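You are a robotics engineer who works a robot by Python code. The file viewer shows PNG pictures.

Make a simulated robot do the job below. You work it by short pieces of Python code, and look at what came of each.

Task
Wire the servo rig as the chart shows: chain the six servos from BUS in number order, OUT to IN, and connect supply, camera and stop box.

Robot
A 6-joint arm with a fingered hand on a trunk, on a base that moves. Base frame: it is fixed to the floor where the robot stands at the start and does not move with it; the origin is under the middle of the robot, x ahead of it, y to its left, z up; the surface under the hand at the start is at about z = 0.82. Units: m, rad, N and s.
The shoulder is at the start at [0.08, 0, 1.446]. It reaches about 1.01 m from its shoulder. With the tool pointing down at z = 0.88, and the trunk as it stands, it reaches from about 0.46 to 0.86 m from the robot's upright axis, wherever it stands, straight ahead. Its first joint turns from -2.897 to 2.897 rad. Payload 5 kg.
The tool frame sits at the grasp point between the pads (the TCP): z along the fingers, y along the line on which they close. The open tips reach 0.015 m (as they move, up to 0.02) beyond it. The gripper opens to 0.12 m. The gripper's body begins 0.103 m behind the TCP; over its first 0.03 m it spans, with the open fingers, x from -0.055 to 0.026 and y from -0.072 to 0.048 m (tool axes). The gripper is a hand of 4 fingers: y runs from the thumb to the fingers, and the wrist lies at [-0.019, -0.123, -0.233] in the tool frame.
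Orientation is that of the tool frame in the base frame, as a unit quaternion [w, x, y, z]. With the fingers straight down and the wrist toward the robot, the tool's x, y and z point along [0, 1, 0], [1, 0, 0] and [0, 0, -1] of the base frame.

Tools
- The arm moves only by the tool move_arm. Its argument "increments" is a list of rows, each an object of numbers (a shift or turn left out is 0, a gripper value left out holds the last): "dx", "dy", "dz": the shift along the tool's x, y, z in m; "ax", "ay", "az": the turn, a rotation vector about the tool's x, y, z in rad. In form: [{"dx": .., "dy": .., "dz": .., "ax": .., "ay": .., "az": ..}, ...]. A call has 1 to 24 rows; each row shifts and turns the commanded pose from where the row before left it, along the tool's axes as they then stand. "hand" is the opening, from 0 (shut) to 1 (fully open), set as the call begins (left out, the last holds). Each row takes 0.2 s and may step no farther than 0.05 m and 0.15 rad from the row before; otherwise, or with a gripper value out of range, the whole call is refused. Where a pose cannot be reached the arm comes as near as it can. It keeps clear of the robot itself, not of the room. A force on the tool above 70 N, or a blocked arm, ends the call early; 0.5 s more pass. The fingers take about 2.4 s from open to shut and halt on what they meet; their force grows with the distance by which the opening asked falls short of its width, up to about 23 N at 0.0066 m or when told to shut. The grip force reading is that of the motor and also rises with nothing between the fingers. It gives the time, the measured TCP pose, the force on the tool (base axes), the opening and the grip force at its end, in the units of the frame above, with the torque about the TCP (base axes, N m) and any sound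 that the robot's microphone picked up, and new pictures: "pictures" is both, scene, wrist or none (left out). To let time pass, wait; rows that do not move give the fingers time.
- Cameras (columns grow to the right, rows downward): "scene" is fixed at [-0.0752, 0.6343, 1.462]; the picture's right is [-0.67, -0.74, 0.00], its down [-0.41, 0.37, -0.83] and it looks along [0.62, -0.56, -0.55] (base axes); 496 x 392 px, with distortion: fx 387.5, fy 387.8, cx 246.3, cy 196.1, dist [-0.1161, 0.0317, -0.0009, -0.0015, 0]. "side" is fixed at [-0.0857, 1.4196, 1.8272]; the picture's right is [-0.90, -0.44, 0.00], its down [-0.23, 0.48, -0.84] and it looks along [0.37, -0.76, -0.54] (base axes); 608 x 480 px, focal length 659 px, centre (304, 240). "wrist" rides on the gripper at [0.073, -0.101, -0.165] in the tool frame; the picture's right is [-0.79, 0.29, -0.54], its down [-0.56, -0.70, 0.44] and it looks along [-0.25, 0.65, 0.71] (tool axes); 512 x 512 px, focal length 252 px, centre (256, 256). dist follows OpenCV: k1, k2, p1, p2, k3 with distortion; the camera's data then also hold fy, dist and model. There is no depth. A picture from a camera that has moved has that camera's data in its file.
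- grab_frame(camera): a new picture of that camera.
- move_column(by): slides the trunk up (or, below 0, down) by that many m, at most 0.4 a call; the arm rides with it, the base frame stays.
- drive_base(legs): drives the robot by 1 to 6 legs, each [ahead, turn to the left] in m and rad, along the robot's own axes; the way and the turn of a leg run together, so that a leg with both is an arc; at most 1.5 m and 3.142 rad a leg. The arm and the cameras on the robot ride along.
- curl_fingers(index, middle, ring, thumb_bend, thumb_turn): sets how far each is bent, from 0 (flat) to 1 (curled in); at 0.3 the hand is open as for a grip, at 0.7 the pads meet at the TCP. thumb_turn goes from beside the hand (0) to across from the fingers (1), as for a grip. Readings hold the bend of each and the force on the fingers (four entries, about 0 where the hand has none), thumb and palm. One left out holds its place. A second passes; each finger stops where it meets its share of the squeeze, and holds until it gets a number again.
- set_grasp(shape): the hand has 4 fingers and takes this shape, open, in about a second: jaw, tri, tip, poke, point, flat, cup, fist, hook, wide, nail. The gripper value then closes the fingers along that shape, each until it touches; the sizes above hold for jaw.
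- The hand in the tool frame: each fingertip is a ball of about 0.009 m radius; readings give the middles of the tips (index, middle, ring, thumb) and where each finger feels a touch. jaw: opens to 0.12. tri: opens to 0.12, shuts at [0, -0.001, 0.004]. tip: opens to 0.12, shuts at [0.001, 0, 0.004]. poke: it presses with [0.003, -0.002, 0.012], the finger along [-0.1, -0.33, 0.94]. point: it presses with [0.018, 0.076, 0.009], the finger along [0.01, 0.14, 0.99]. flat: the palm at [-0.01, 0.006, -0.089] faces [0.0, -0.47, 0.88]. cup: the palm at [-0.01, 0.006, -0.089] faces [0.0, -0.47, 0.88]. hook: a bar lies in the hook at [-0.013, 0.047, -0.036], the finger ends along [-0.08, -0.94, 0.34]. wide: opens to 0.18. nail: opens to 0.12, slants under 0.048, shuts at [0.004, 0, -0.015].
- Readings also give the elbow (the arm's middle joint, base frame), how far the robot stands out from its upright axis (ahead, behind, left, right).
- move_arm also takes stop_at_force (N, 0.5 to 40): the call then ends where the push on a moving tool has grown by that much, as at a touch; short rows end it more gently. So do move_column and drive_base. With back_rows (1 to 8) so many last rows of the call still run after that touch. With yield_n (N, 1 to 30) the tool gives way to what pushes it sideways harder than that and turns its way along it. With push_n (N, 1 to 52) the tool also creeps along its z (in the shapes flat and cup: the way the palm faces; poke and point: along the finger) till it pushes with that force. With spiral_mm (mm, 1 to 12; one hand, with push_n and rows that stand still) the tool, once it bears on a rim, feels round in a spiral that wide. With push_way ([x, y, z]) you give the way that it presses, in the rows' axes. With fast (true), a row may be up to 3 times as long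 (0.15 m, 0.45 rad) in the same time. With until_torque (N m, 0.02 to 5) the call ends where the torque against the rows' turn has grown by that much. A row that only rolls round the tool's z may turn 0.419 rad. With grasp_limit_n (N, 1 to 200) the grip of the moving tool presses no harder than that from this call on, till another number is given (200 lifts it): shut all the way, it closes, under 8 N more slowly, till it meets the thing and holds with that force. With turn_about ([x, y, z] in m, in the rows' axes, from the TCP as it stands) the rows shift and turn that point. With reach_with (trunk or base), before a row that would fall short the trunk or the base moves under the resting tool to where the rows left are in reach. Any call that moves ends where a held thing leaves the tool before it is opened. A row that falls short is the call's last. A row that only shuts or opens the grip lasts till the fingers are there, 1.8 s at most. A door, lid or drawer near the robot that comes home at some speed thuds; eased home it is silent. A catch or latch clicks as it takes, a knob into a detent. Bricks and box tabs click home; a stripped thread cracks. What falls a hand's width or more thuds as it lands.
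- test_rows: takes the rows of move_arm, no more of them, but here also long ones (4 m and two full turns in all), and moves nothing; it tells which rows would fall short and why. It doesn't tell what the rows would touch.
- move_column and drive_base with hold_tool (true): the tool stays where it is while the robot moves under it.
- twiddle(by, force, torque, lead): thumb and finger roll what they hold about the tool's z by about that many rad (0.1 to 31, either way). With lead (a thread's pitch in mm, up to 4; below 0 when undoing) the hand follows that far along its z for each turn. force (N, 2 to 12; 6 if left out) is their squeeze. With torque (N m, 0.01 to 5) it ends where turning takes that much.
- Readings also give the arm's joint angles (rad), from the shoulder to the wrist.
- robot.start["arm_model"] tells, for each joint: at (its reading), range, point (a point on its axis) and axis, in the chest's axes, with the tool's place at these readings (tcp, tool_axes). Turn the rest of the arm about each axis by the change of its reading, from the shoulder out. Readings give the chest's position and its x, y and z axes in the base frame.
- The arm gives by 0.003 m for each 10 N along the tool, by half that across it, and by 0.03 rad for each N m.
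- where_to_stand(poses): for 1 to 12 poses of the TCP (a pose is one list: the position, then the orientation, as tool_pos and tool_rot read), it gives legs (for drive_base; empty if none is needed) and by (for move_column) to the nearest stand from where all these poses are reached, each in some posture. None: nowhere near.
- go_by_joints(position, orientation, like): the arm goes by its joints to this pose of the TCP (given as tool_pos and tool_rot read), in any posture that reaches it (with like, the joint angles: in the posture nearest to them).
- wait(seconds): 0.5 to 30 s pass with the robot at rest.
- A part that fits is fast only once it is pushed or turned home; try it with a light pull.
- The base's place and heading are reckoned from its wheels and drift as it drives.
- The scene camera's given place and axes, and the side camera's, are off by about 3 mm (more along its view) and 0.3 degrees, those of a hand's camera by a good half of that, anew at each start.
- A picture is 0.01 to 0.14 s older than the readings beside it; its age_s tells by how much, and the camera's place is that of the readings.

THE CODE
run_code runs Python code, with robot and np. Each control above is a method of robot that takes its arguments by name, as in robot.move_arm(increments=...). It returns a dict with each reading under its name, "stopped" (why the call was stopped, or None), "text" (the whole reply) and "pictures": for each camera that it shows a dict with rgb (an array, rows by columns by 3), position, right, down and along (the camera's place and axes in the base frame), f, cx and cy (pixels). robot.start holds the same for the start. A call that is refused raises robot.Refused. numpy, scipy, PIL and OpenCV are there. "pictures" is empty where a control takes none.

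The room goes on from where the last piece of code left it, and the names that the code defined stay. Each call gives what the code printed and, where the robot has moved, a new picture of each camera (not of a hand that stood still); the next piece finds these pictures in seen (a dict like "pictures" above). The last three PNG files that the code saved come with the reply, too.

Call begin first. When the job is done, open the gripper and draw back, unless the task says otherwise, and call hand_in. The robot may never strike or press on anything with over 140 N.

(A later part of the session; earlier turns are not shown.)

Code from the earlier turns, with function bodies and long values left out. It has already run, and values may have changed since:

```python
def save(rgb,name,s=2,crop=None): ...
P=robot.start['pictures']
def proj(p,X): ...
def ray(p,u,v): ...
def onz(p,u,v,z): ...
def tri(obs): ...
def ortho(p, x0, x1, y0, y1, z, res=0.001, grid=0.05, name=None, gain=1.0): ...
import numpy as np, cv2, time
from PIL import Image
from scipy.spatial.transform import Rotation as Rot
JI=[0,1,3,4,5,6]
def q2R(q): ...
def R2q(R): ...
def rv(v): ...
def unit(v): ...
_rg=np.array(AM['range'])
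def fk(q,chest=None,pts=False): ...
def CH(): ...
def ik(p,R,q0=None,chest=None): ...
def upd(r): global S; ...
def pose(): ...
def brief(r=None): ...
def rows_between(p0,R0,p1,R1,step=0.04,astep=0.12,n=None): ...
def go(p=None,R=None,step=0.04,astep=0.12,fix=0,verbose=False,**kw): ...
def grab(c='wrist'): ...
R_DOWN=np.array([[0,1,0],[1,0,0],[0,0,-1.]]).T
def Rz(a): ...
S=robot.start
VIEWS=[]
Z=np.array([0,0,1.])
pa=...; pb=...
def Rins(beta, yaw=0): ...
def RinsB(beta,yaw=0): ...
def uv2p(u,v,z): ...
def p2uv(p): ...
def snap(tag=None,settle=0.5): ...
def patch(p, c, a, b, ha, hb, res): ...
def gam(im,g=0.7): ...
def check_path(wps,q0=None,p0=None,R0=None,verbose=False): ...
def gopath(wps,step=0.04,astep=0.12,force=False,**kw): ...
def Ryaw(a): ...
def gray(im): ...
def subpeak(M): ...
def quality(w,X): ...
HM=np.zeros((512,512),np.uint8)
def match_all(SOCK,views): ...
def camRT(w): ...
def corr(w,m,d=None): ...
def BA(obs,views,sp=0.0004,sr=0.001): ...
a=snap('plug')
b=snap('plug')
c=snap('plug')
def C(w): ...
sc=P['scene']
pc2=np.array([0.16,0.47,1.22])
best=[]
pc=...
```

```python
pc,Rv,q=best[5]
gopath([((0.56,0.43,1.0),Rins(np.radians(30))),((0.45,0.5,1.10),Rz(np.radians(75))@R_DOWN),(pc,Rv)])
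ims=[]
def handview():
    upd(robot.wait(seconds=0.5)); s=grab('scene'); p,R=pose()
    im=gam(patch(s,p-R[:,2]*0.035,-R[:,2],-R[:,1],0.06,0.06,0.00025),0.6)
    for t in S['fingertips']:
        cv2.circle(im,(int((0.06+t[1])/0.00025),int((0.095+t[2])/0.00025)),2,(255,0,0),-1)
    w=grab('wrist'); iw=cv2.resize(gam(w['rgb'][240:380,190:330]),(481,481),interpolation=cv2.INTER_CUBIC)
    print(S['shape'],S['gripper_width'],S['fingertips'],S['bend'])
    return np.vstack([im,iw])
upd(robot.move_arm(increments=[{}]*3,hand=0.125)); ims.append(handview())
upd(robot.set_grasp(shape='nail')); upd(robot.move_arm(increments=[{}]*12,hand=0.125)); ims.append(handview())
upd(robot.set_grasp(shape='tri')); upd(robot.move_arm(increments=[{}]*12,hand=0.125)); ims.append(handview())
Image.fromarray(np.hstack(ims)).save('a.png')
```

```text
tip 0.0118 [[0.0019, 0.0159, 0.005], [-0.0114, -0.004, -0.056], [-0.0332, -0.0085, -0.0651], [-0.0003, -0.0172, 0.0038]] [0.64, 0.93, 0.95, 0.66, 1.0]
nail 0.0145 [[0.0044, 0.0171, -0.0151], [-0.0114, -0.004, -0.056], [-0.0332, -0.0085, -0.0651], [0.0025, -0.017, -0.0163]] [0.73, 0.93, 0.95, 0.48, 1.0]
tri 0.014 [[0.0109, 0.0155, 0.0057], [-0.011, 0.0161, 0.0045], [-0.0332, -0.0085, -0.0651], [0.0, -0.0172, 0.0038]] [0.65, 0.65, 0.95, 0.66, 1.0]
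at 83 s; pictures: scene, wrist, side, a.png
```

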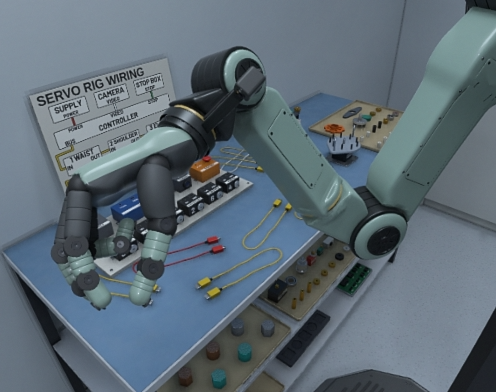

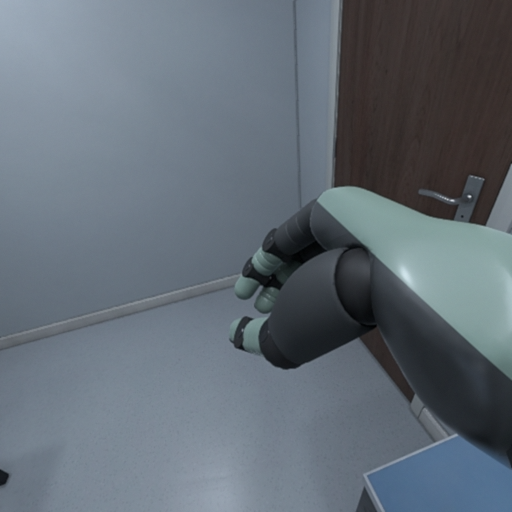

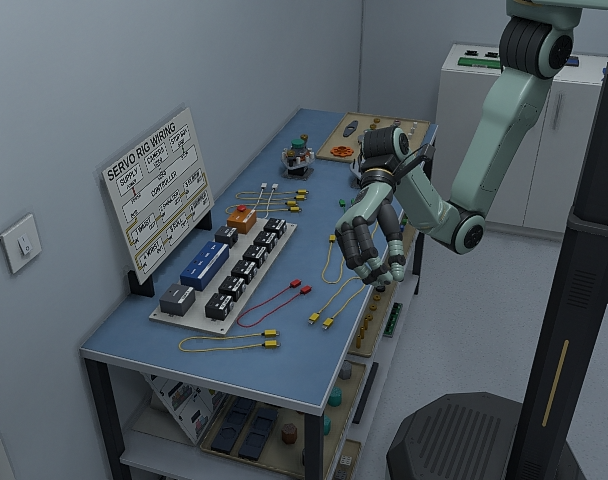

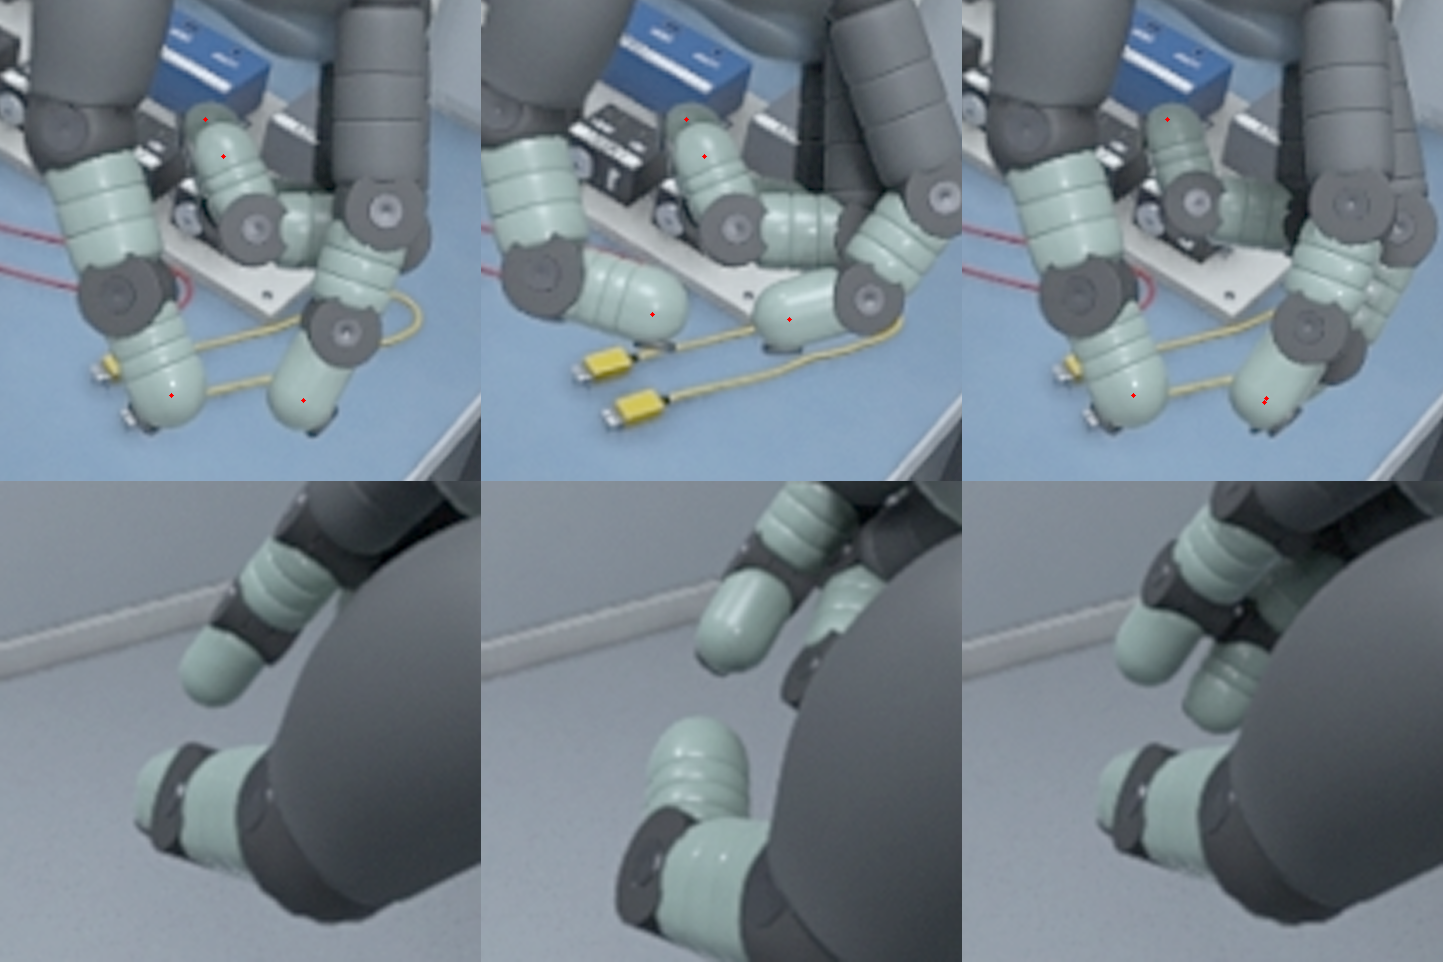

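```python
lib3=r'''
def colmask(rgb,col):
    f=rgb.astype(np.float32); R,G,B=f[...,0],f[...,1],f[...,2]
    if col=='y':
        a=np.minimum(R,G); y=(a-B)/(a+B+15); return np.clip((y-0.02)/0.26,0,1)
    if col=='r':
        a=np.maximum(G,B); y=(R-a)/(R+a+15); return np.clip((y-0.0)/0.3,0,1)
    if col=='g':
        a=np.maximum(R,B); y=(G-a)/(G+a+15); return np.clip((y-0.0)/0.14,0,1)*np.clip(((G-R)/(G+R+10)-0.15)/0.1,0,1)
    if col=='w':
        return np.clip((R/(B+1)-0.68)/0.14,0,1)*np.clip((R-45)/20,0,1)
def raybox(o,d,c,h):
    with np.errstate(divide='ignore',invalid='ignore'):
        t1=(c-h-o)/d; t2=(c+h-o)/d
    tn=np.minimum(t1,t2).max(-1); tf=np.maximum(t1,t2).min(-1)
    return np.where((tn<tf)&(tf>0),tn,np.inf)
def pixrays(w,box,ss=3):
    x0,y0,x1,y1=box
    us=x0+(np.arange((x1-x0)*ss)+0.5)/ss-0.5; vs=y0+(np.arange((y1-y0)*ss)+0.5)/ss-0.5
    Uu,Vv=np.meshgrid(us,vs)
    if 'dist' in w:
        K=np.array([[w['f'],0,w['cx']],[0,w['fy'],w['cy']],[0,0,1]])
        xy=cv2.undistortPoints(np.stack([Uu,Vv],-1).reshape(-1,1,2),K,np.array(w['dist'])).reshape(Uu.shape+(2,)); x,y=xy[...,0],xy[...,1]
    else: x=(Uu-w['cx'])/w['f']; y=(Vv-w['cy'])/w['f']
    return x[...,None]*w['right']+y[...,None]*w['down']+w['along']
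# plug frame: origin body centre, x toward the blade, y width, z thickness
def render(w,rays,p,R,dm,ss=3):
    o=R.T@(w['position']-p); d=rays@R
    L,W,T,bl,bw,bt=dm
    tb=raybox(o,d,np.zeros(3),np.array([L,W,T])/2)
    tt=raybox(o,d,np.array([L/2+bl/2,0,0]),np.array([bl,bw,bt])/2)
    mb=(tb<tt).astype(np.float32); mt=(tt<tb).astype(np.float32)
    sh=(rays.shape[1]//ss,rays.shape[0]//ss)
    return cv2.resize(mb,sh,interpolation=cv2.INTER_AREA),cv2.resize(mt,sh,interpolation=cv2.INTER_AREA)
def corners(c,h): return np.array([[a,b,d] for a in(-1,1) for b in(-1,1) for d in(-1,1)])*h+c
EDG=[(i,j) for i in range(8) for j in range(i+1,8) if bin(i^j).count('1')==1]
def boxof(w,p,r):
    uv=proj(w,corners(p,np.array([r,r,r]))); H,Wd=w['rgb'].shape[:2]
    return (int(max(0,uv[:,0].min())),int(max(0,uv[:,1].min())),int(min(Wd,uv[:,0].max())),int(min(H,uv[:,1].max())))
def overlay(w,items,box=None,size=480,pts=(),g=0.6):
    if box is None: box=boxof(w,items[0][0],0.022)
    x0,y0,x1,y1=box; s=size/max(x1-x0,y1-y0)
    im=cv2.resize(gam(w['rgb'][y0:y1,x0:x1],g),None,fx=s,fy=s,interpolation=cv2.INTER_CUBIC)
    def tp(X): return ((proj(w,X)-[x0,y0]+0.5)*s-0.5)
    for p,R,dm in items:
        L,W,T,bl,bw,bt=dm
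        for c,h,colr in ((np.zeros(3),np.array([L,W,T])/2,(255,0,255)),(np.array([L/2+bl/2,0,0]),np.array([bl,bw,bt])/2,(0,255,255))):
            q=(tp(corners(c,h)@R.T+p)*16).astype(int)
            for i,j in EDG: cv2.line(im,tuple(map(int,q[i])),tuple(map(int,q[j])),colr,1,cv2.LINE_AA,4)
    for X in pts:
        q=tp(np.array(X)); cv2.circle(im,(int(q[0]),int(q[1])),2,(255,0,0),-1)
    out=np.zeros((size,size,3),np.uint8); out[:min(size,im.shape[0]),:min(size,im.shape[1])]=im[:size,:size]
    return out
def blur(a,s=0.8): return cv2.GaussianBlur(a,(0,0),s)
def lm(f,x0,steps,it=12):
    x=np.array(x0,float); steps=np.array(steps,float); r=f(x); lam=1e-2
    for k in range(it):
        J=np.array([(f(x+np.eye(len(x))[i]*steps[i])-f(x-np.eye(len(x))[i]*steps[i]))/2 for i in range(len(x))]).T
        A=J.T@J; g=J.T@r; ok=False
        for t in range(6):
            dx=-np.linalg.solve(A+lam*np.diag(np.diag(A)+1e-9),g); r2=f(x+dx*steps)
            if r2@r2<r@r: x=x+dx*steps; r=r2; lam=max(lam/4,1e-4); ok=True; break
            lam*=6
        if not ok or np.abs(dx).max()<0.03: break
    return x,r
'''
exec(lib3)
ws=[C(w) for w in (a,b,c)]
ini=[(0.487,0.420,np.radians(-150)),(0.505,0.388,np.radians(-150))]
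dat=[]
for k,w in enumerate(ws):
    M=colmask(w['rgb'],'y')
    for j,(x,y,ya) in enumerate(ini):
        bx=boxof(w,np.array([x,y,0.83]),0.014); dat.append((k,j,bx,pixrays(w,bx),M[bx[1]:bx[3],bx[0]:bx[2]]))
def f(x):
    L,W,T,zc=x[:4]; out=[x[10:]/0.0007*0.5]
    for k,j,bx,rays,M in dat:
        px,py,ya=x[4+3*j:7+3*j]
        mb,mt=render(ws[k],rays,np.array([px,py,zc])+x[10+3*k:13+3*k],Rz(ya),(L,W,T,0.009,0.012,0.0045))
        out.append((blur(mb)-blur(M,0.5)).ravel())
    return np.concatenate(out)
x,r=lm(f,np.r_[0.024,0.0155,0.011,0.83,ini[0],ini[1],np.zeros(9)],[3e-4]*4+[3e-4,3e-4,0.02]*2+[3e-4]*9,it=25)
print(x)
DY=(x[0],x[1],x[2],0.009,0.012,0.0045)
Image.fromarray(np.vstack([np.hstack([overlay(ws[k],[(np.r_[x[4+3*j:6+3*j],x[3]]+x[10+3*k:13+3*k],Rz(x[6+3*j]),DY)]) for k in range(3)]) for j in range(2)])).save('a.png')
```

```text
[ 0.0265  0.0146  0.0094  0.8246  0.4855  0.4239 -2.5829  0.5043  0.3911 -2.5933  0.0007  0.0011 -0.0002 -0.0006  0.      0.0003 -0.0001 -0.0011 -0.0001]
at 83 s; pictures: a.png
```

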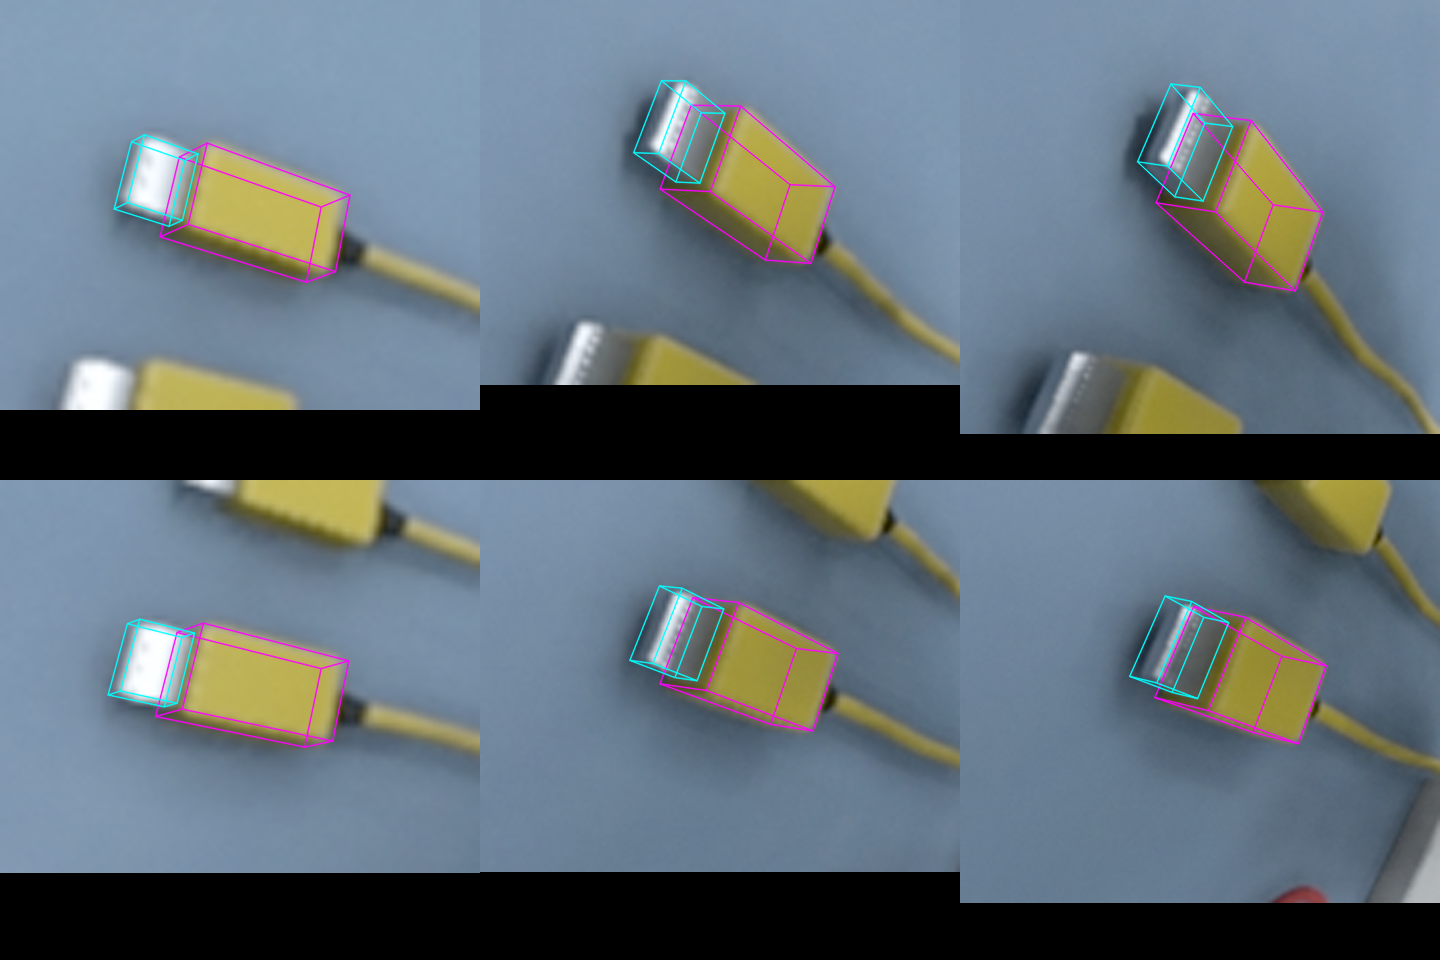

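```python
DY=(0.0265,0.0148,0.0096,0.0095,0.012,0.0045)
def Rpick(yaw,a):
    d=np.array([np.cos(yaw),np.sin(yaw),0]); z=-Z*np.cos(a)+d*np.sin(a); x=d*np.cos(a)+Z*np.sin(a)
    return np.array([x,np.cross(z,x),z]).T
PL={'Y1':(0.504,0.391,-148.5),'Y2':(0.438,0.29,90),'Y2b':(0.40,0.293,90),'RED':(0.54,0.19,-104),'Y3':(0.545,-0.055,-72),'Y4':(0.505,-0.255,-81),'GRN':(0.60,-0.258,-57),'Y5':(0.712,-0.155,-157),'Y6':(0.742,-0.268,-157),'WHT':(0.845,-0.262,-70)}
def bestik(p,R,chest=None):
    j1=-np.arctan2(p[1],p[0])
    sols=[ik(p,R,[j1,0.5,0,1.2,s5,-1.4,s7],chest) for s5,s7 in ((0,0),(0.5,-2),(-0.5,2),(0,-2.9),(0,2.9))]
    return min(sols,key=lambda t:t[1]+1e-5*abs(t[0][4]))
for n,(x_,y_,ya) in PL.items():
    for a_ in (30,45):
        out=[]
        for dz in (0.11,0,-0.1):
            cp,cR=CH(); q,e=bestik(np.array([x_,y_,0.83]),Rpick(np.radians(ya),np.radians(a_)),(cp+[0,0,dz],cR))
            out.append('%s %.3f'%(q[JI].round(1),e))
        print(n,a_,' | '.join(out))
```

```text
Y1 30 [-0.5  0.8  0.2  0.6 -1.4 -1.6] 0.097 | [-0.5  0.9  0.2  0.6 -1.5 -1.5] 0.050 | [-0.5  1.   0.2  0.6 -1.7 -1.5] 0.015
Y1 45 [-0.5  0.8  0.2  0.6 -1.5 -1.5] 0.143 | [-0.5  0.9  0.2  0.6 -1.7 -1.4] 0.096 | [-0.5  1.   0.2  0.7 -1.8 -1.3] 0.060
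Y2 30 [-0.6 -0.2  1.5  0.  -0.5  0.8] 0.000 | [-0.6 -0.2  1.9  0.  -0.8  0.8] 0.000 | [-0.6 -0.2  2.1  0.  -1.1  0.8] 0.000
Y2 45 [-0.4 -0.2  1.4  0.9 -0.3  0. ] 0.000 | [-0.4 -0.3  1.8  0.5 -0.6  0.5] 0.000 | [-0.4 -0.3  2.1  0.3 -0.9  0.6] 0.000
Y2b 30 [-0.7 -0.2  1.5 -0.1 -0.5  1. ] 0.000 | [-0.7 -0.3  1.9 -0.1 -0.8  0.9] 0.000 | [-0.7 -0.3  2.2 -0.1 -1.1  0.9] 0.000
Y2b 45 [-0.5 -0.3  1.4  0.8 -0.3  0.1] 0.000 | [-0.5 -0.4  1.8  0.4 -0.6  0.6] 0.000 | [-0.5 -0.4  2.1  0.3 -0.8  0.7] 0.000
RED 30 [-0.4  0.8  0.2  0.1 -1.6 -2.3] 0.083 | [-0.4  0.9  0.2  0.1 -1.9 -2.3] 0.036 | [-0.4  1.1  0.1  0.1 -2.  -2.3] 0.000
RED 45 [-0.5  0.8  0.2 -0.  -1.7 -2.2] 0.120 | [-0.5  0.9  0.2 -0.  -1.9 -2.2] 0.072 | [-0.5  1.1  0.  -0.  -2.  -2.1] 0.037
Y3 30 [-0.2  0.7  0.2 -0.5 -1.6 -2.9] 0.013 | [-0.2  0.4  1.  -0.6 -2.   3. ] 0.028 | [-0.2  0.9  0.3 -0.5 -2.  -3. ] 0.083
Y3 45 [-0.3  0.7  0.2 -0.6 -1.6 -2.7] 0.033 | [-0.3  0.5  0.8 -0.7 -2.  -3. ] 0.000 | [-0.3  0.8  0.3 -0.7 -2.  -2.9] 0.069
Y4 30 [ 0.2  0.8  0.  -0.6 -1.4 -3. ] 0.007 | [ 0.2  0.4  1.1 -0.7 -1.9  2.9] 0.000 | [ 0.2  0.4  1.3 -0.8 -2.   2.7] 0.049
Y4 45 [ 0.1  0.6  0.2 -0.8 -1.5 -2.8] 0.020 | [ 0.1  0.4  1.1 -0.8 -1.9  3. ] 0.017 | [ 0.1  0.3  1.3 -0.9 -2.   2.8] 0.023
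GRN 30 [ 0.2  0.7  0.2 -0.8 -1.3  3. ] 0.016 | [ 0.1  0.5  1.  -0.8 -1.7  2.6] 0.000 | [ 0.1  0.5  1.3 -0.8 -1.9  2.4] 0.000
GRN 45 [ 0.1  0.6  0.2 -1.  -1.2 -3. ] 0.023 | [ 0.1  0.4  0.9 -1.  -1.6  2.9] 0.000 | [ 0.1  0.4  1.3 -1.  -1.8  2.6] 0.000
Y5 30 [ 0.3  0.9  0.2  0.2 -1.5 -2.1] 0.179 | [ 0.3  1.   0.2  0.2 -1.7 -2.1] 0.138 | [ 0.3  1.1  0.2  0.2 -1.9 -2.1] 0.108
Y5 45 [ 0.2  0.9  0.2  0.2 -1.6 -2. ] 0.220 | [ 0.2  1.   0.2  0.2 -1.8 -2. ] 0.179 | [ 0.2  1.1  0.2  0.2 -2.  -2. ] 0.149
Y6 30 [ 0.4  0.9  0.2  0.1 -1.5 -2.3] 0.220 | [ 0.4  1.   0.2  0.1 -1.7 -2.2] 0.182 | [ 0.4  1.2  0.2  0.2 -1.8 -2.2] 0.154
Y6 45 [ 0.3  0.9  0.2  0.1 -1.6 -2.1] 0.259 | [ 0.3  1.   0.2  0.  -1.7 -2.1] 0.220 | [ 0.3  1.1  0.2  0.  -1.9 -2.1] 0.192
WHT 30 [ 0.1  0.9  0.2 -0.7 -1.2  3. ] 0.192 | [ 0.1  1.   0.2 -0.7 -1.3  2.9] 0.147 | [ 0.1  1.1  0.2 -0.7 -1.5  2.9] 0.114
WHT 45 [ 0.1  0.9  0.1 -0.9 -1.1 -3. ] 0.198 | [ 0.1  0.9  0.3 -0.8 -1.4  3. ] 0.150 | [ 0.1  1.   0.3 -0.8 -1.5  3. ] 0.113
at 83 s; pictures: none, as the robot has not moved
```

```python
ts=[];Rs=[]
for w in VIEWS[5:]:
    p,R=w['tool']; Rc,t=camRT(C(w)); ts.append(R.T@(t-p)); Rs.append(Rot.from_matrix(R.T@Rc))
TC=np.mean(ts,0); RC=Rot.concatenate(Rs).mean().as_matrix(); print(TC,np.std(ts,0),RC)
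lib4=r'''
def tool_of(w):
    Rc,t=camRT(w); R=Rc@RC.T; return t-R@TC,R
def look(settle=0.5,tag=None):
    w=C(snap(tag,settle)); 
    # fuse the two noisy readings of place
    p1,R1=tool_of(w); p2,_=w['tool']; w['position']=w['position']+0.5*(p2-p1)
    return w
def settle(s=0.5): return upd(robot.wait(seconds=s))
def rel(dp,dR=None,R=None,step=0.02,astep=0.1,n=None,**kw):
    # relative move: dp in base axes, dR a base-frame rotation about the TCP
    if R is None: R=pose()[1]
    R1=R if dR is None else dR@R
    rows=rows_between(np.zeros(3),R,np.array(dp,float),R1,step,astep,n)
    for i in range(0,len(rows),24):
        r=upd(robot.move_arm(increments=rows[i:i+24],**kw))
        if r['stopped']: break
    return r
def grip(wd,n=3,**kw): return upd(robot.move_arm(increments=[{}]*n,hand=float(wd/0.12),**kw))
def handmask(w,dil=3):
    return cv2.dilate(HM,np.ones((dil,dil),np.uint8))
def fit_lying(ws,col,dm,guess,zc=None,r=0.02,masks=None,it=15):
    zc=ZT+dm[2]/2 if zc is None else zc
    dat=[]
    for k,w in enumerate(ws):
        M=colmask(w['rgb'],col); bx=boxof(w,np.array([guess[0],guess[1],zc]),r)
        ok=np.ones(M.shape,np.float32) if masks is None or masks[k] is None else 1-masks[k].astype(np.float32)
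        dat.append((w,pixrays(w,bx),M[bx[1]:bx[3],bx[0]:bx[2]],ok[bx[1]:bx[3],bx[0]:bx[2]]))
    x=np.array(guess,float)
    for s in (3.0,0.8):
        def f(x):
            return np.concatenate([blur((render(w,rays,np.array([x[0],x[1],zc]),Rz(x[2]),dm)[0]-M)*ok,s).ravel() for w,rays,M,ok in dat])
        x,rr=lm(f,x,[4e-4,4e-4,0.03],it)
    return np.array([x[0],x[1],zc]),x[2]
'''
exec(lib4); ZT=0.820
upd(robot.set_grasp(shape='tip')); grip(0.024,12)
Rp=Rpick(np.radians(90),np.radians(45))
gopath([((0.40,0.42,1.08),Rz(np.radians(50))@R_DOWN),((0.438,0.29,0.95),Rp)]); settle()
gopath([((0.438,0.29,0.865),Rp)]); brief(); w=look(); brief()
save(gam(w['rgb']),'a.png',2)
```

```text
[ 0.0724 -0.0997 -0.1628] [0.0011 0.0012 0.0008] [[-0.7894 -0.5595 -0.2527]
 [ 0.2878 -0.7008  0.6527]
 [-0.5423  0.4425  0.7142]]
gopath err 0.0816 0.010 time: 93.7
tool_pos: [0.4384, 0.2896, 0.9466]
tool_rot: [-0.269, 0.653, 0.656, 0.267]
contact_force: [-0.4, 0.0, 0.2]
moment: [0.0, -0.02, 0.01]
gripper_width: 0.0236
gripper_force: 0.1
shape: tip
bend: [0.6, 0.93, 0.95, 0.61, 1.0]
finger forces: [0.0, 0.0, 0.0, 0.1, 0.0, 0.0]
fingertips: [[0.0011, 
t 93.7 pos [0.4384, 0.2896, 0.9466] F [-0.4, 0.0, 0.2] M [0.0, -0.02, 0.01] w 0.0236 gf 0.1 ff [0.0, 0.0, 0.0, 0.1, 0.0, 0.0] q [-0.44, -0.281, 0.0, 2.126, 0.323, -0.93, 0.641] stop None
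t 94.2 pos [0.4384, 0.2896, 0.9465] F [0.0, -0.4, 0.1] M [0.01, -0.03, 0.04] w 0.0236 gf 0.0 ff [0.1, 0.0, 0.0, 0.0, 0.0, 0.0] q [-0.44, -0.281, 0.0, 2.126, 0.323, -0.93, 0.642] stop None
at 94 s; pictures: scene, wrist, side, a.png
```

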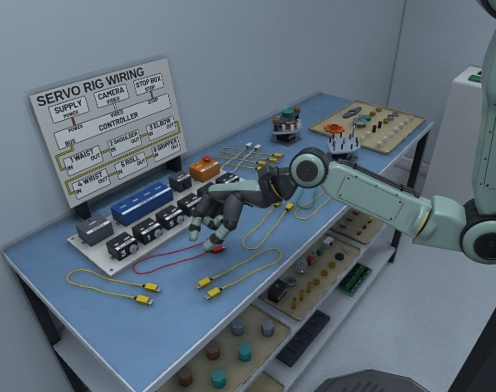

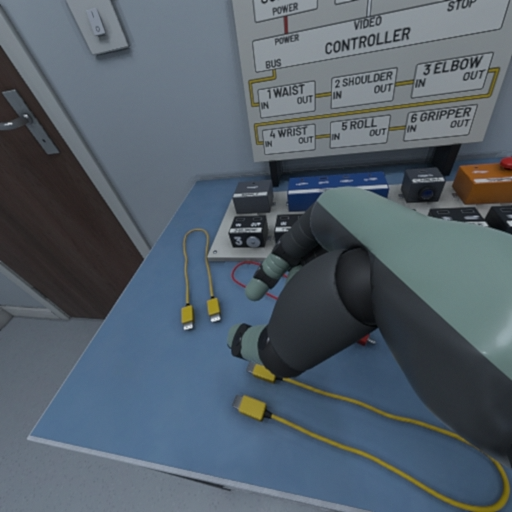

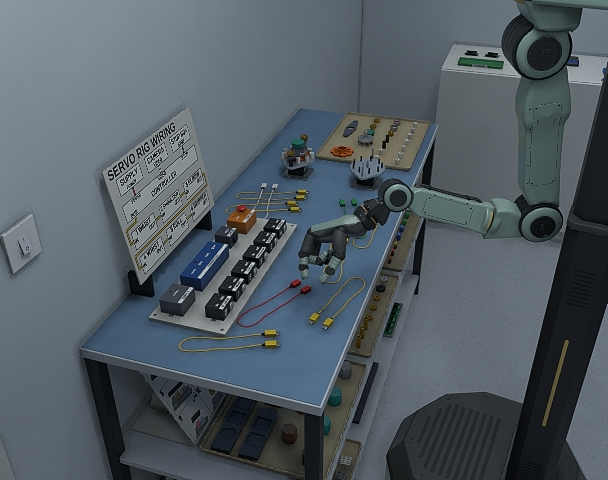

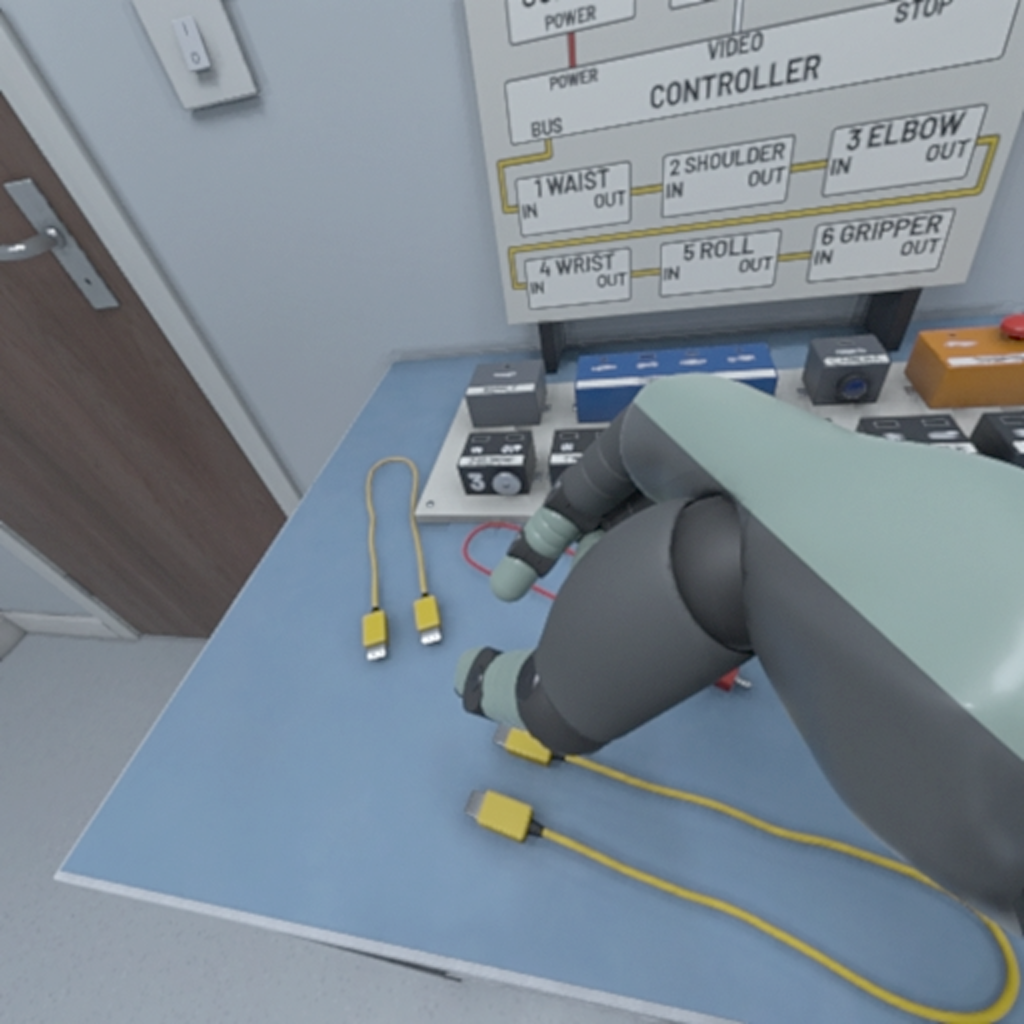

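```python
p0,R0_=pose()
r=robot.test_rows(increments=rows_between(p0,R0_,np.array([0.438,0.29,0.83]),Rp)); print(r['text'])
print(S['elbow'])
print(robot.where_to_stand(poses=[[0.438,0.29,0.83]+R2q(Rp)]))
for a_ in (30,40):
    r=robot.test_rows(increments=rows_between(p0,R0_,np.array([0.438,0.29,0.83]),Rpick(np.radians(90),np.radians(a_)))); print(r['text'])
```

```text
would fall short: row 1, 2, 3 (row 1: the arm would meet the robot's body; short by 0.038 m and 0.0 rad; another posture of the arm reaches the last pose; with reach_with the robot looks for a place from which the rows are in reach)
fingertips at the last pose, as now bent (base frame): [[0.461, 0.295, 0.828], [0.434, 0.243, 0.862], [0.431, 0.221, 0.854], [0.417, 0.293, 0.828]]
[0.0119, -0.03, 1.0451]
{'stopped': None, 'text': 'legs: []\nby: 0.0', 'legs': [], 'by': 0.0, 'pictures': {}}
every row is in reach
fingertips at the last pose, as now bent (base frame): [[0.461, 0.294, 0.827], [0.434, 0.253, 0.873], [0.431, 0.229, 0.871], [0.417, 0.292, 0.828]]
would fall short: row 1, 2, 3 (row 1: the arm would meet the robot's body; short by 0.037 m and 0.017 rad; another posture of the arm reaches the last pose; with reach_with the robot looks for a place from which the rows are in reach)
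fingertips at the last pose, as now bent (base frame): [[0.461, 0.295, 0.827], [0.434, 0.246, 0.866], [0.431, 0.223, 0.86], [0.417, 0.293, 0.828]]
at 94 s; pictures: scene, wrist, side
```

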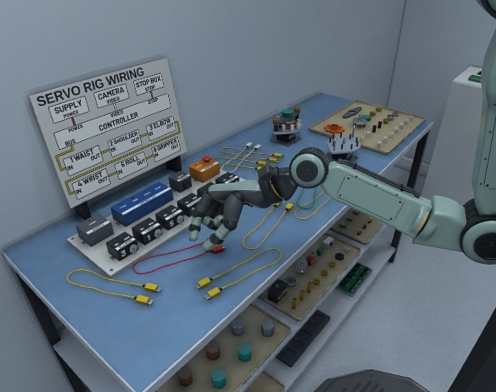

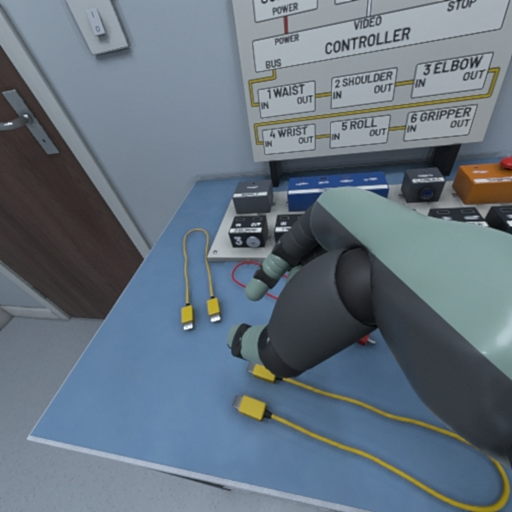

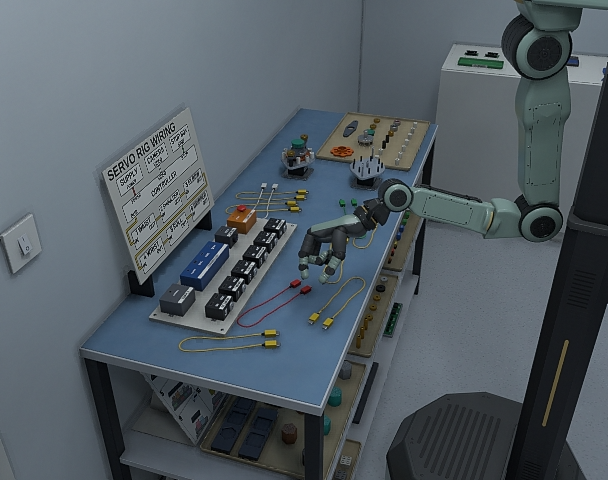

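```python
_rg[1,0]=-0.275
upd(robot.move_column(by=0.11)); brief(); print(S['trunk travel left (down, up)'])
gopath([((0.42,0.26,0.89),Rp)]); w1=look(); brief()
pa,ya=fit_lying([w1],'y',DY,(0.438,0.293,np.radians(90)),masks=[handmask(w1)])
pb,yb=fit_lying([w1],'y',DY,(0.40,0.296,np.radians(90)),masks=[handmask(w1)])
print(pa,np.degrees(ya),pb,np.degrees(yb))
Image.fromarray(np.hstack([overlay(w1,[(pa,Rz(ya),DY)]),overlay(w1,[(pb,Rz(yb),DY)])])).save('a.png')
```

```text
t 96.0 pos [0.4376, 0.2879, 1.0551] F [0.1, -0.6, -0.3] M [0.01, -0.03, -0.02] w 0.0236 gf 0.1 ff [0.0, 0.0, 0.0, 0.1, 0.0, 0.0] q [-0.44, -0.281, 0.0, 2.129, 0.323, -0.934, 0.642] stop None
[-0.835, 0.005]
PATH REFUSED 0.02040003881387128 0.17651452510808135 0.997584282748278 [-0.3394 -0.275   0.      1.6172  0.7332 -0.5525  0.1248]
   [-0.34 -0.27  0.    1.62  0.73 -0.55  0.12] 0.0163
Traceback (most recent call last):
  File "code23", line 4, in <module>
    gopath([((0.42,0.26,0.89),Rp)]); w1=look(); brief()
    ~~~~~~^^^^^^^^^^^^^^^^^^^^^^^^^
RuntimeError: path
at 96 s; pictures: scene, wrist, side
```

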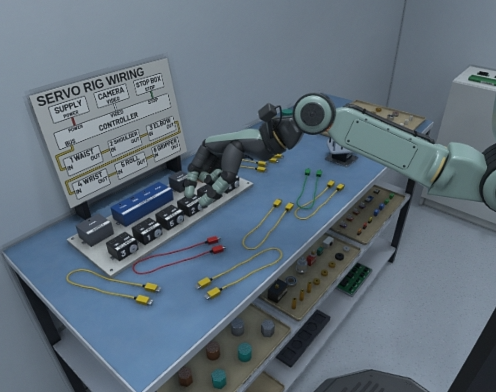

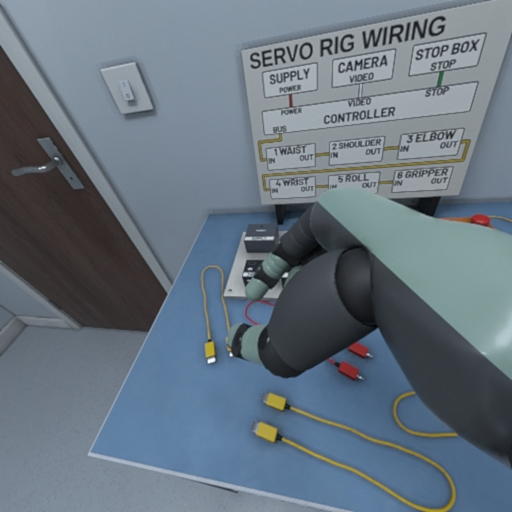

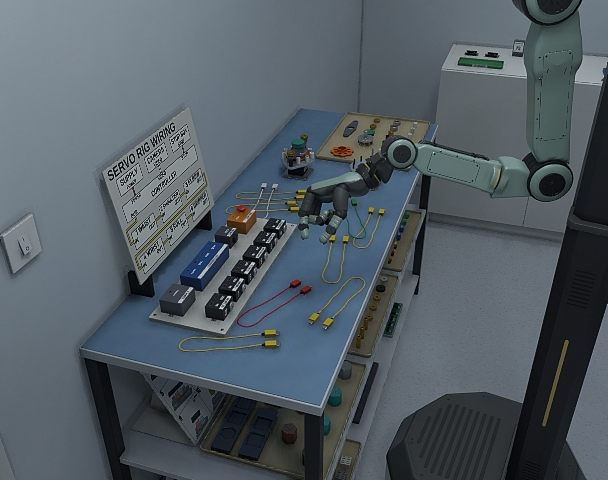

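```python
Rp=Rpick(np.radians(90),np.radians(42))
gopath([((0.48,0.29,1.0),Rp),((0.47,0.26,0.90),Rp),((0.46,0.245,0.87),Rp)]); w1=look(); brief()
pa,ya=fit_lying([w1],'y',DY,(0.438,0.293,np.radians(90)),masks=[handmask(w1)])
pb,yb=fit_lying([w1],'y',DY,(0.40,0.296,np.radians(90)),masks=[handmask(w1)])
print(pa,np.degrees(ya),pb,np.degrees(yb))
Image.fromarray(np.hstack([overlay(w1,[(pa,Rz(ya),DY)]),overlay(w1,[(pb,Rz(yb),DY)])])).save('a.png')
print(S['fingertips'])
```

```text
t 98.2 pos [0.462, 0.2457, 0.8709] F [0.4, 0.6, -0.1] M [0.01, -0.01, 0.02] w 0.0236 gf 0.2 ff [0.0, 0.0, 0.0, 0.1, 0.0, 0.0] q [-0.279, -0.222, 0.0, 1.552, 0.726, -0.559, 0.061] stop None
[0.4364 0.2979 0.8248] 84.8594354909307 [0.3983 0.3007 0.8248] 85.77295266351437
[[0.0005, 0.0206, 0.0049], [-0.0109, -0.0045, -0.0561], [-0.0342, -0.0082, -0.0659], [-0.0007, -0.0221, 0.0029]]
at 98 s; pictures: scene, wrist, side, a.png
```

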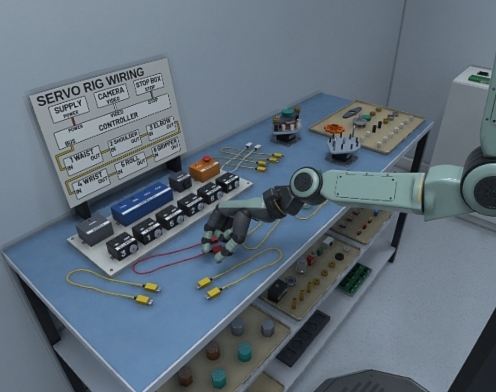

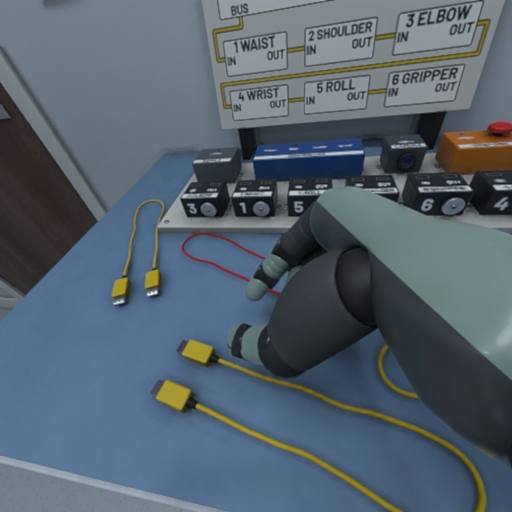

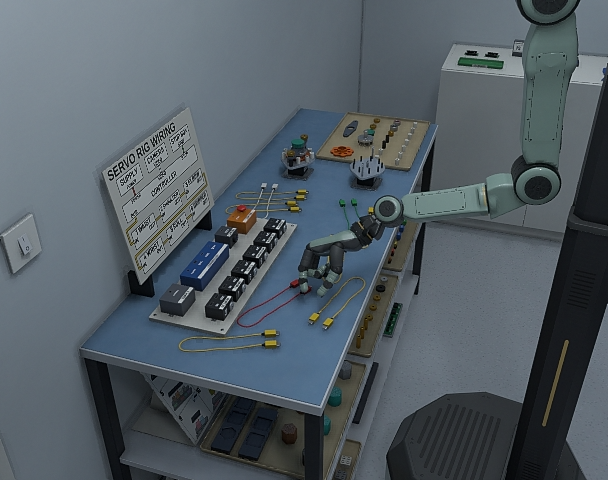

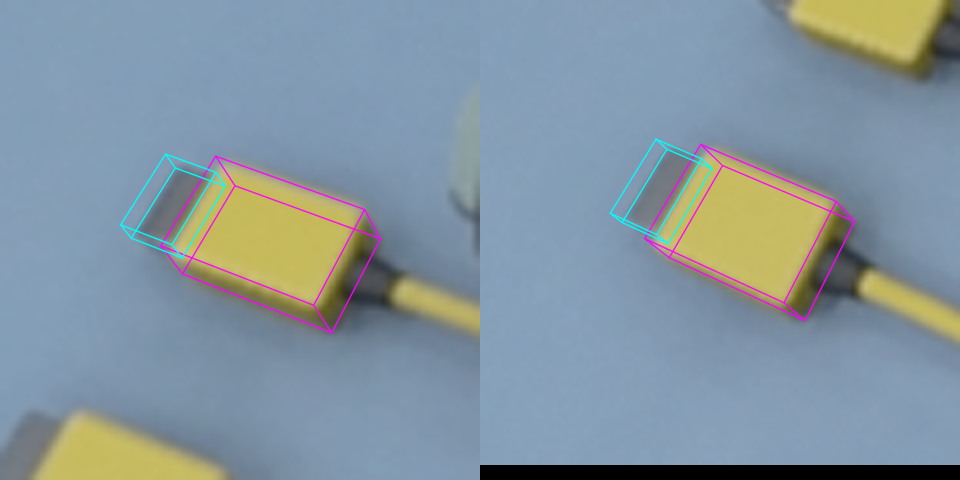

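```python
GP=np.array([0.0008,-0.0006,0.004])
Rp=Rpick(ya,np.radians(42))
tgt=np.array([pa[0],pa[1],ZT+0.009])-Rp@GP
grip(0.022)
gopath([(tgt+Z*0.03,Rp)]); settle(); gopath([(tgt+Z*0.012,Rp)]); w=look(); brief()
print(tgt,tool_of(w)[0])
p,R=tool_of(w); rel([tgt[0]-p[0],tgt[1]-p[1],0]); settle()
r=rel([0,0,-0.018],step=0.002,stop_at_force=3); print(r['text'])
w=look(); brief(); print(tool_of(w)[0])
save(gam(w['rgb']),'a.png',5,(170,240,330,400))
```

```text
t 101.5 pos [0.4394, 0.2917, 0.8436] F [0.4, -0.2, -0.6] M [-0.01, 0.0, 0.01] w 0.0216 gf 0.0 ff [0.0, 0.0, 0.1, 0.0, 0.0, 0.0] q [-0.543, -0.222, 0.0, 1.471, 0.23, -0.328, 0.707] stop None
[0.4367 0.2946 0.8314] [0.4397 0.2912 0.8435]
time: 104.5
tool_pos: [0.4354, 0.2959, 0.8364]
tool_rot: [-0.243, 0.688, 0.629, 0.267]
contact_force: [0.6, -0.2, 2.1]
moment: [-0.02, 0.07, 0.05]
gripper_width: 0.0228
gripper_force: 0.1
shape: tip
bend: [0.63, 0.93, 0.95, 0.63, 1.0]
finger forces: [0.0, 0.1, 0.0, 0.0, 2.9, 0.1]
fingertips: [[0.0006, 0.0197, 0.0052], [-0.0104, -0.0035, -0.0566], [-0.0342, -0.0082, -0.0659], [0.0012, -0.0208, 0.0038]]
touch: [-, -, -, [-0.006, -0.022, 0.0156]]
joint angles: [-0.562, -0.215, 0.0, 1.431, 0.22, -0.283, 0.73]
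elbow: [0.0374, -0.026, 1.1482]
joints allow a turn about the tool's z of: [0.0, 0.0]
trunk travel left (down, up): [-0.834, 0.006]
robot x, y, heading: [0.0026, -0.0001, -0.0]
stands out: [0.486, 0.296, 0.338, 0.338]
chest position: [0.0003, -0.0005, 1.5536]
chest axes: [[1.0, 0.0, 0.0001], [0.0, 1.0, 0.0001], [-0.0001, -0.0001, 1.0]]
stopped in row 7: the force on the tool changed by as much as was asked; the commanded pose now lies on the row's line, as far along as the tool got
t 105.0 pos [0.4354, 0.2961, 0.8365] F [1.0, 1.7, 3.2] M [0.01, 0.06, -0.03] w 0.024 gf 0.0 ff [0.1, 0.0, 0.0, 0.1, 2.6, 0.1] q [-0.562, -0.215, 0.0, 1.431, 0.218, -0.283, 0.731] stop None
[0.4366 0.2957 0.8362]
at 105 s; pictures: scene, wrist, side, a.png
```

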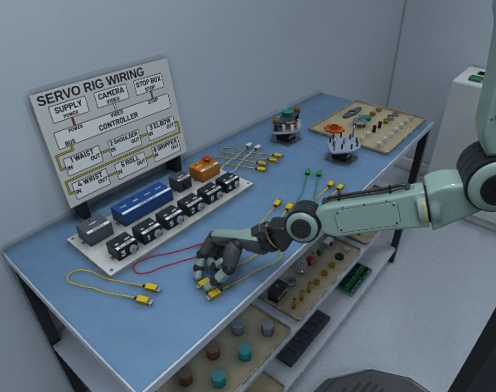

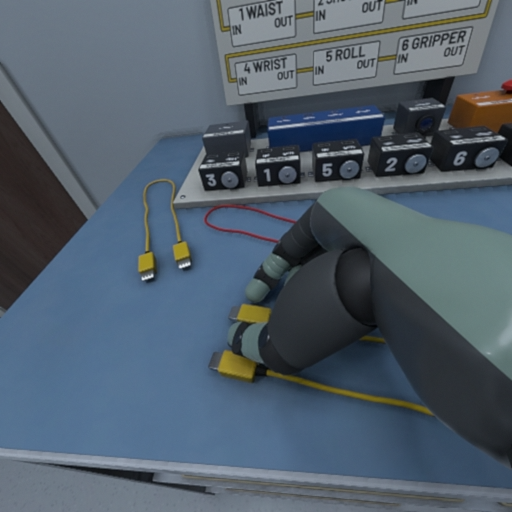

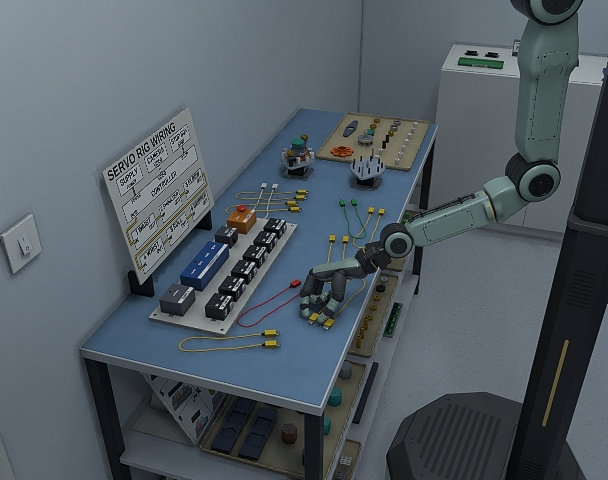

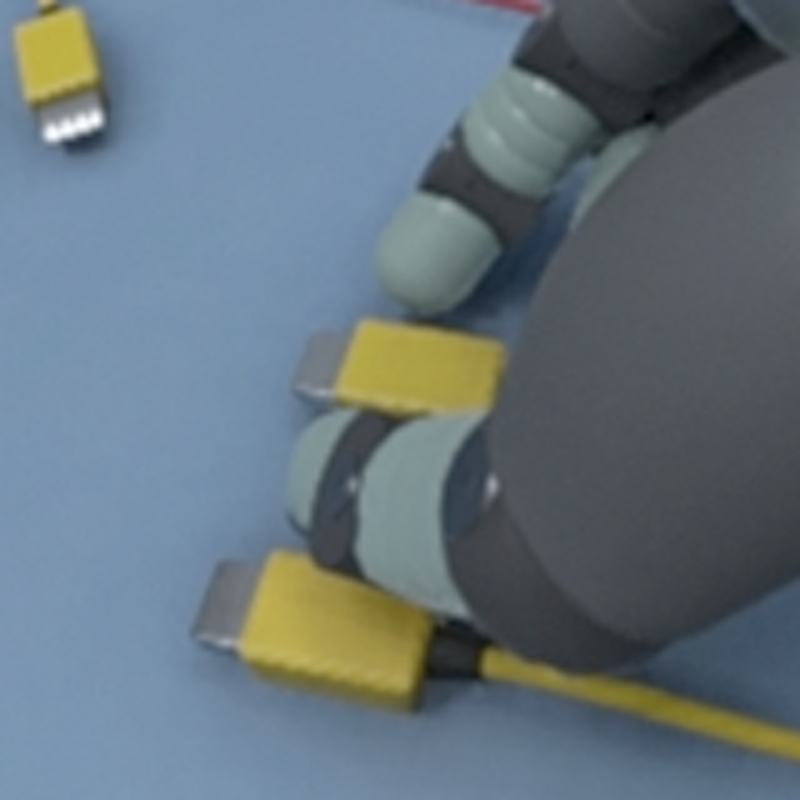

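```python
def ftxt(r=None):
    r=r or S
    print('t',r['time'],'pos',r['tool_pos'],'F',r.get('mean force',r['contact_force']),'M',r['moment'],'w',r['gripper_width'],'gf',r['gripper_force'],'ff',r['finger forces'],'tips',r['fingertips'][0],r['fingertips'][3],'touch',r.get('touch'),'stop',r['stopped'], [ (k,r[k]) for k in r if 'sound' in k or 'heard' in k])
r=upd(robot.move_arm(increments=[{}]*8,hand=0,grasp_limit_n=6)); ftxt()
w1=look()
r=upd(robot.move_arm(increments=[{}]*6,hand=0,grasp_limit_n=14)); ftxt()
w2=look()
def crop(w,box=(190,260,310,380),s=4): return cv2.resize(gam(w['rgb'][box[1]:box[3],box[0]:box[2]]),None,fx=s,fy=s,interpolation=cv2.INTER_CUBIC)
Image.fromarray(np.hstack([crop(w1),crop(w2)])).save('a.png')
```

```text
t 107.6 pos [0.4351, 0.2959, 0.8361] F [-0.41, 0.05, 2.29] M [0.03, 0.05, -0.04] w 0.0123 gf 2.9 ff [2.8, 0.0, 0.0, 0.0, 4.7, 0.0] tips [0.0015, 0.0146, 0.0048] [0.0005, -0.0153, 0.0037] touch [[0.0023, 0.0076, 0.0051], None, None, [-0.0021, -0.012, 0.0085]] stop None []
t 109.4 pos [0.4351, 0.2959, 0.8359] F [-0.36, -0.02, 1.61] M [-0.03, 0.03, -0.02] w 0.0107 gf 6.6 ff [6.1, 0.1, 0.0, 0.1, 7.1, 0.1] tips [0.0015, 0.0146, 0.0048] [0.0003, -0.0151, 0.0031] touch [[0.0021, 0.0082, 0.0049], None, None, [0.0005, -0.0089, 0.0064]] stop None []
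at 110 s; pictures: scene, wrist, side, a.png
```

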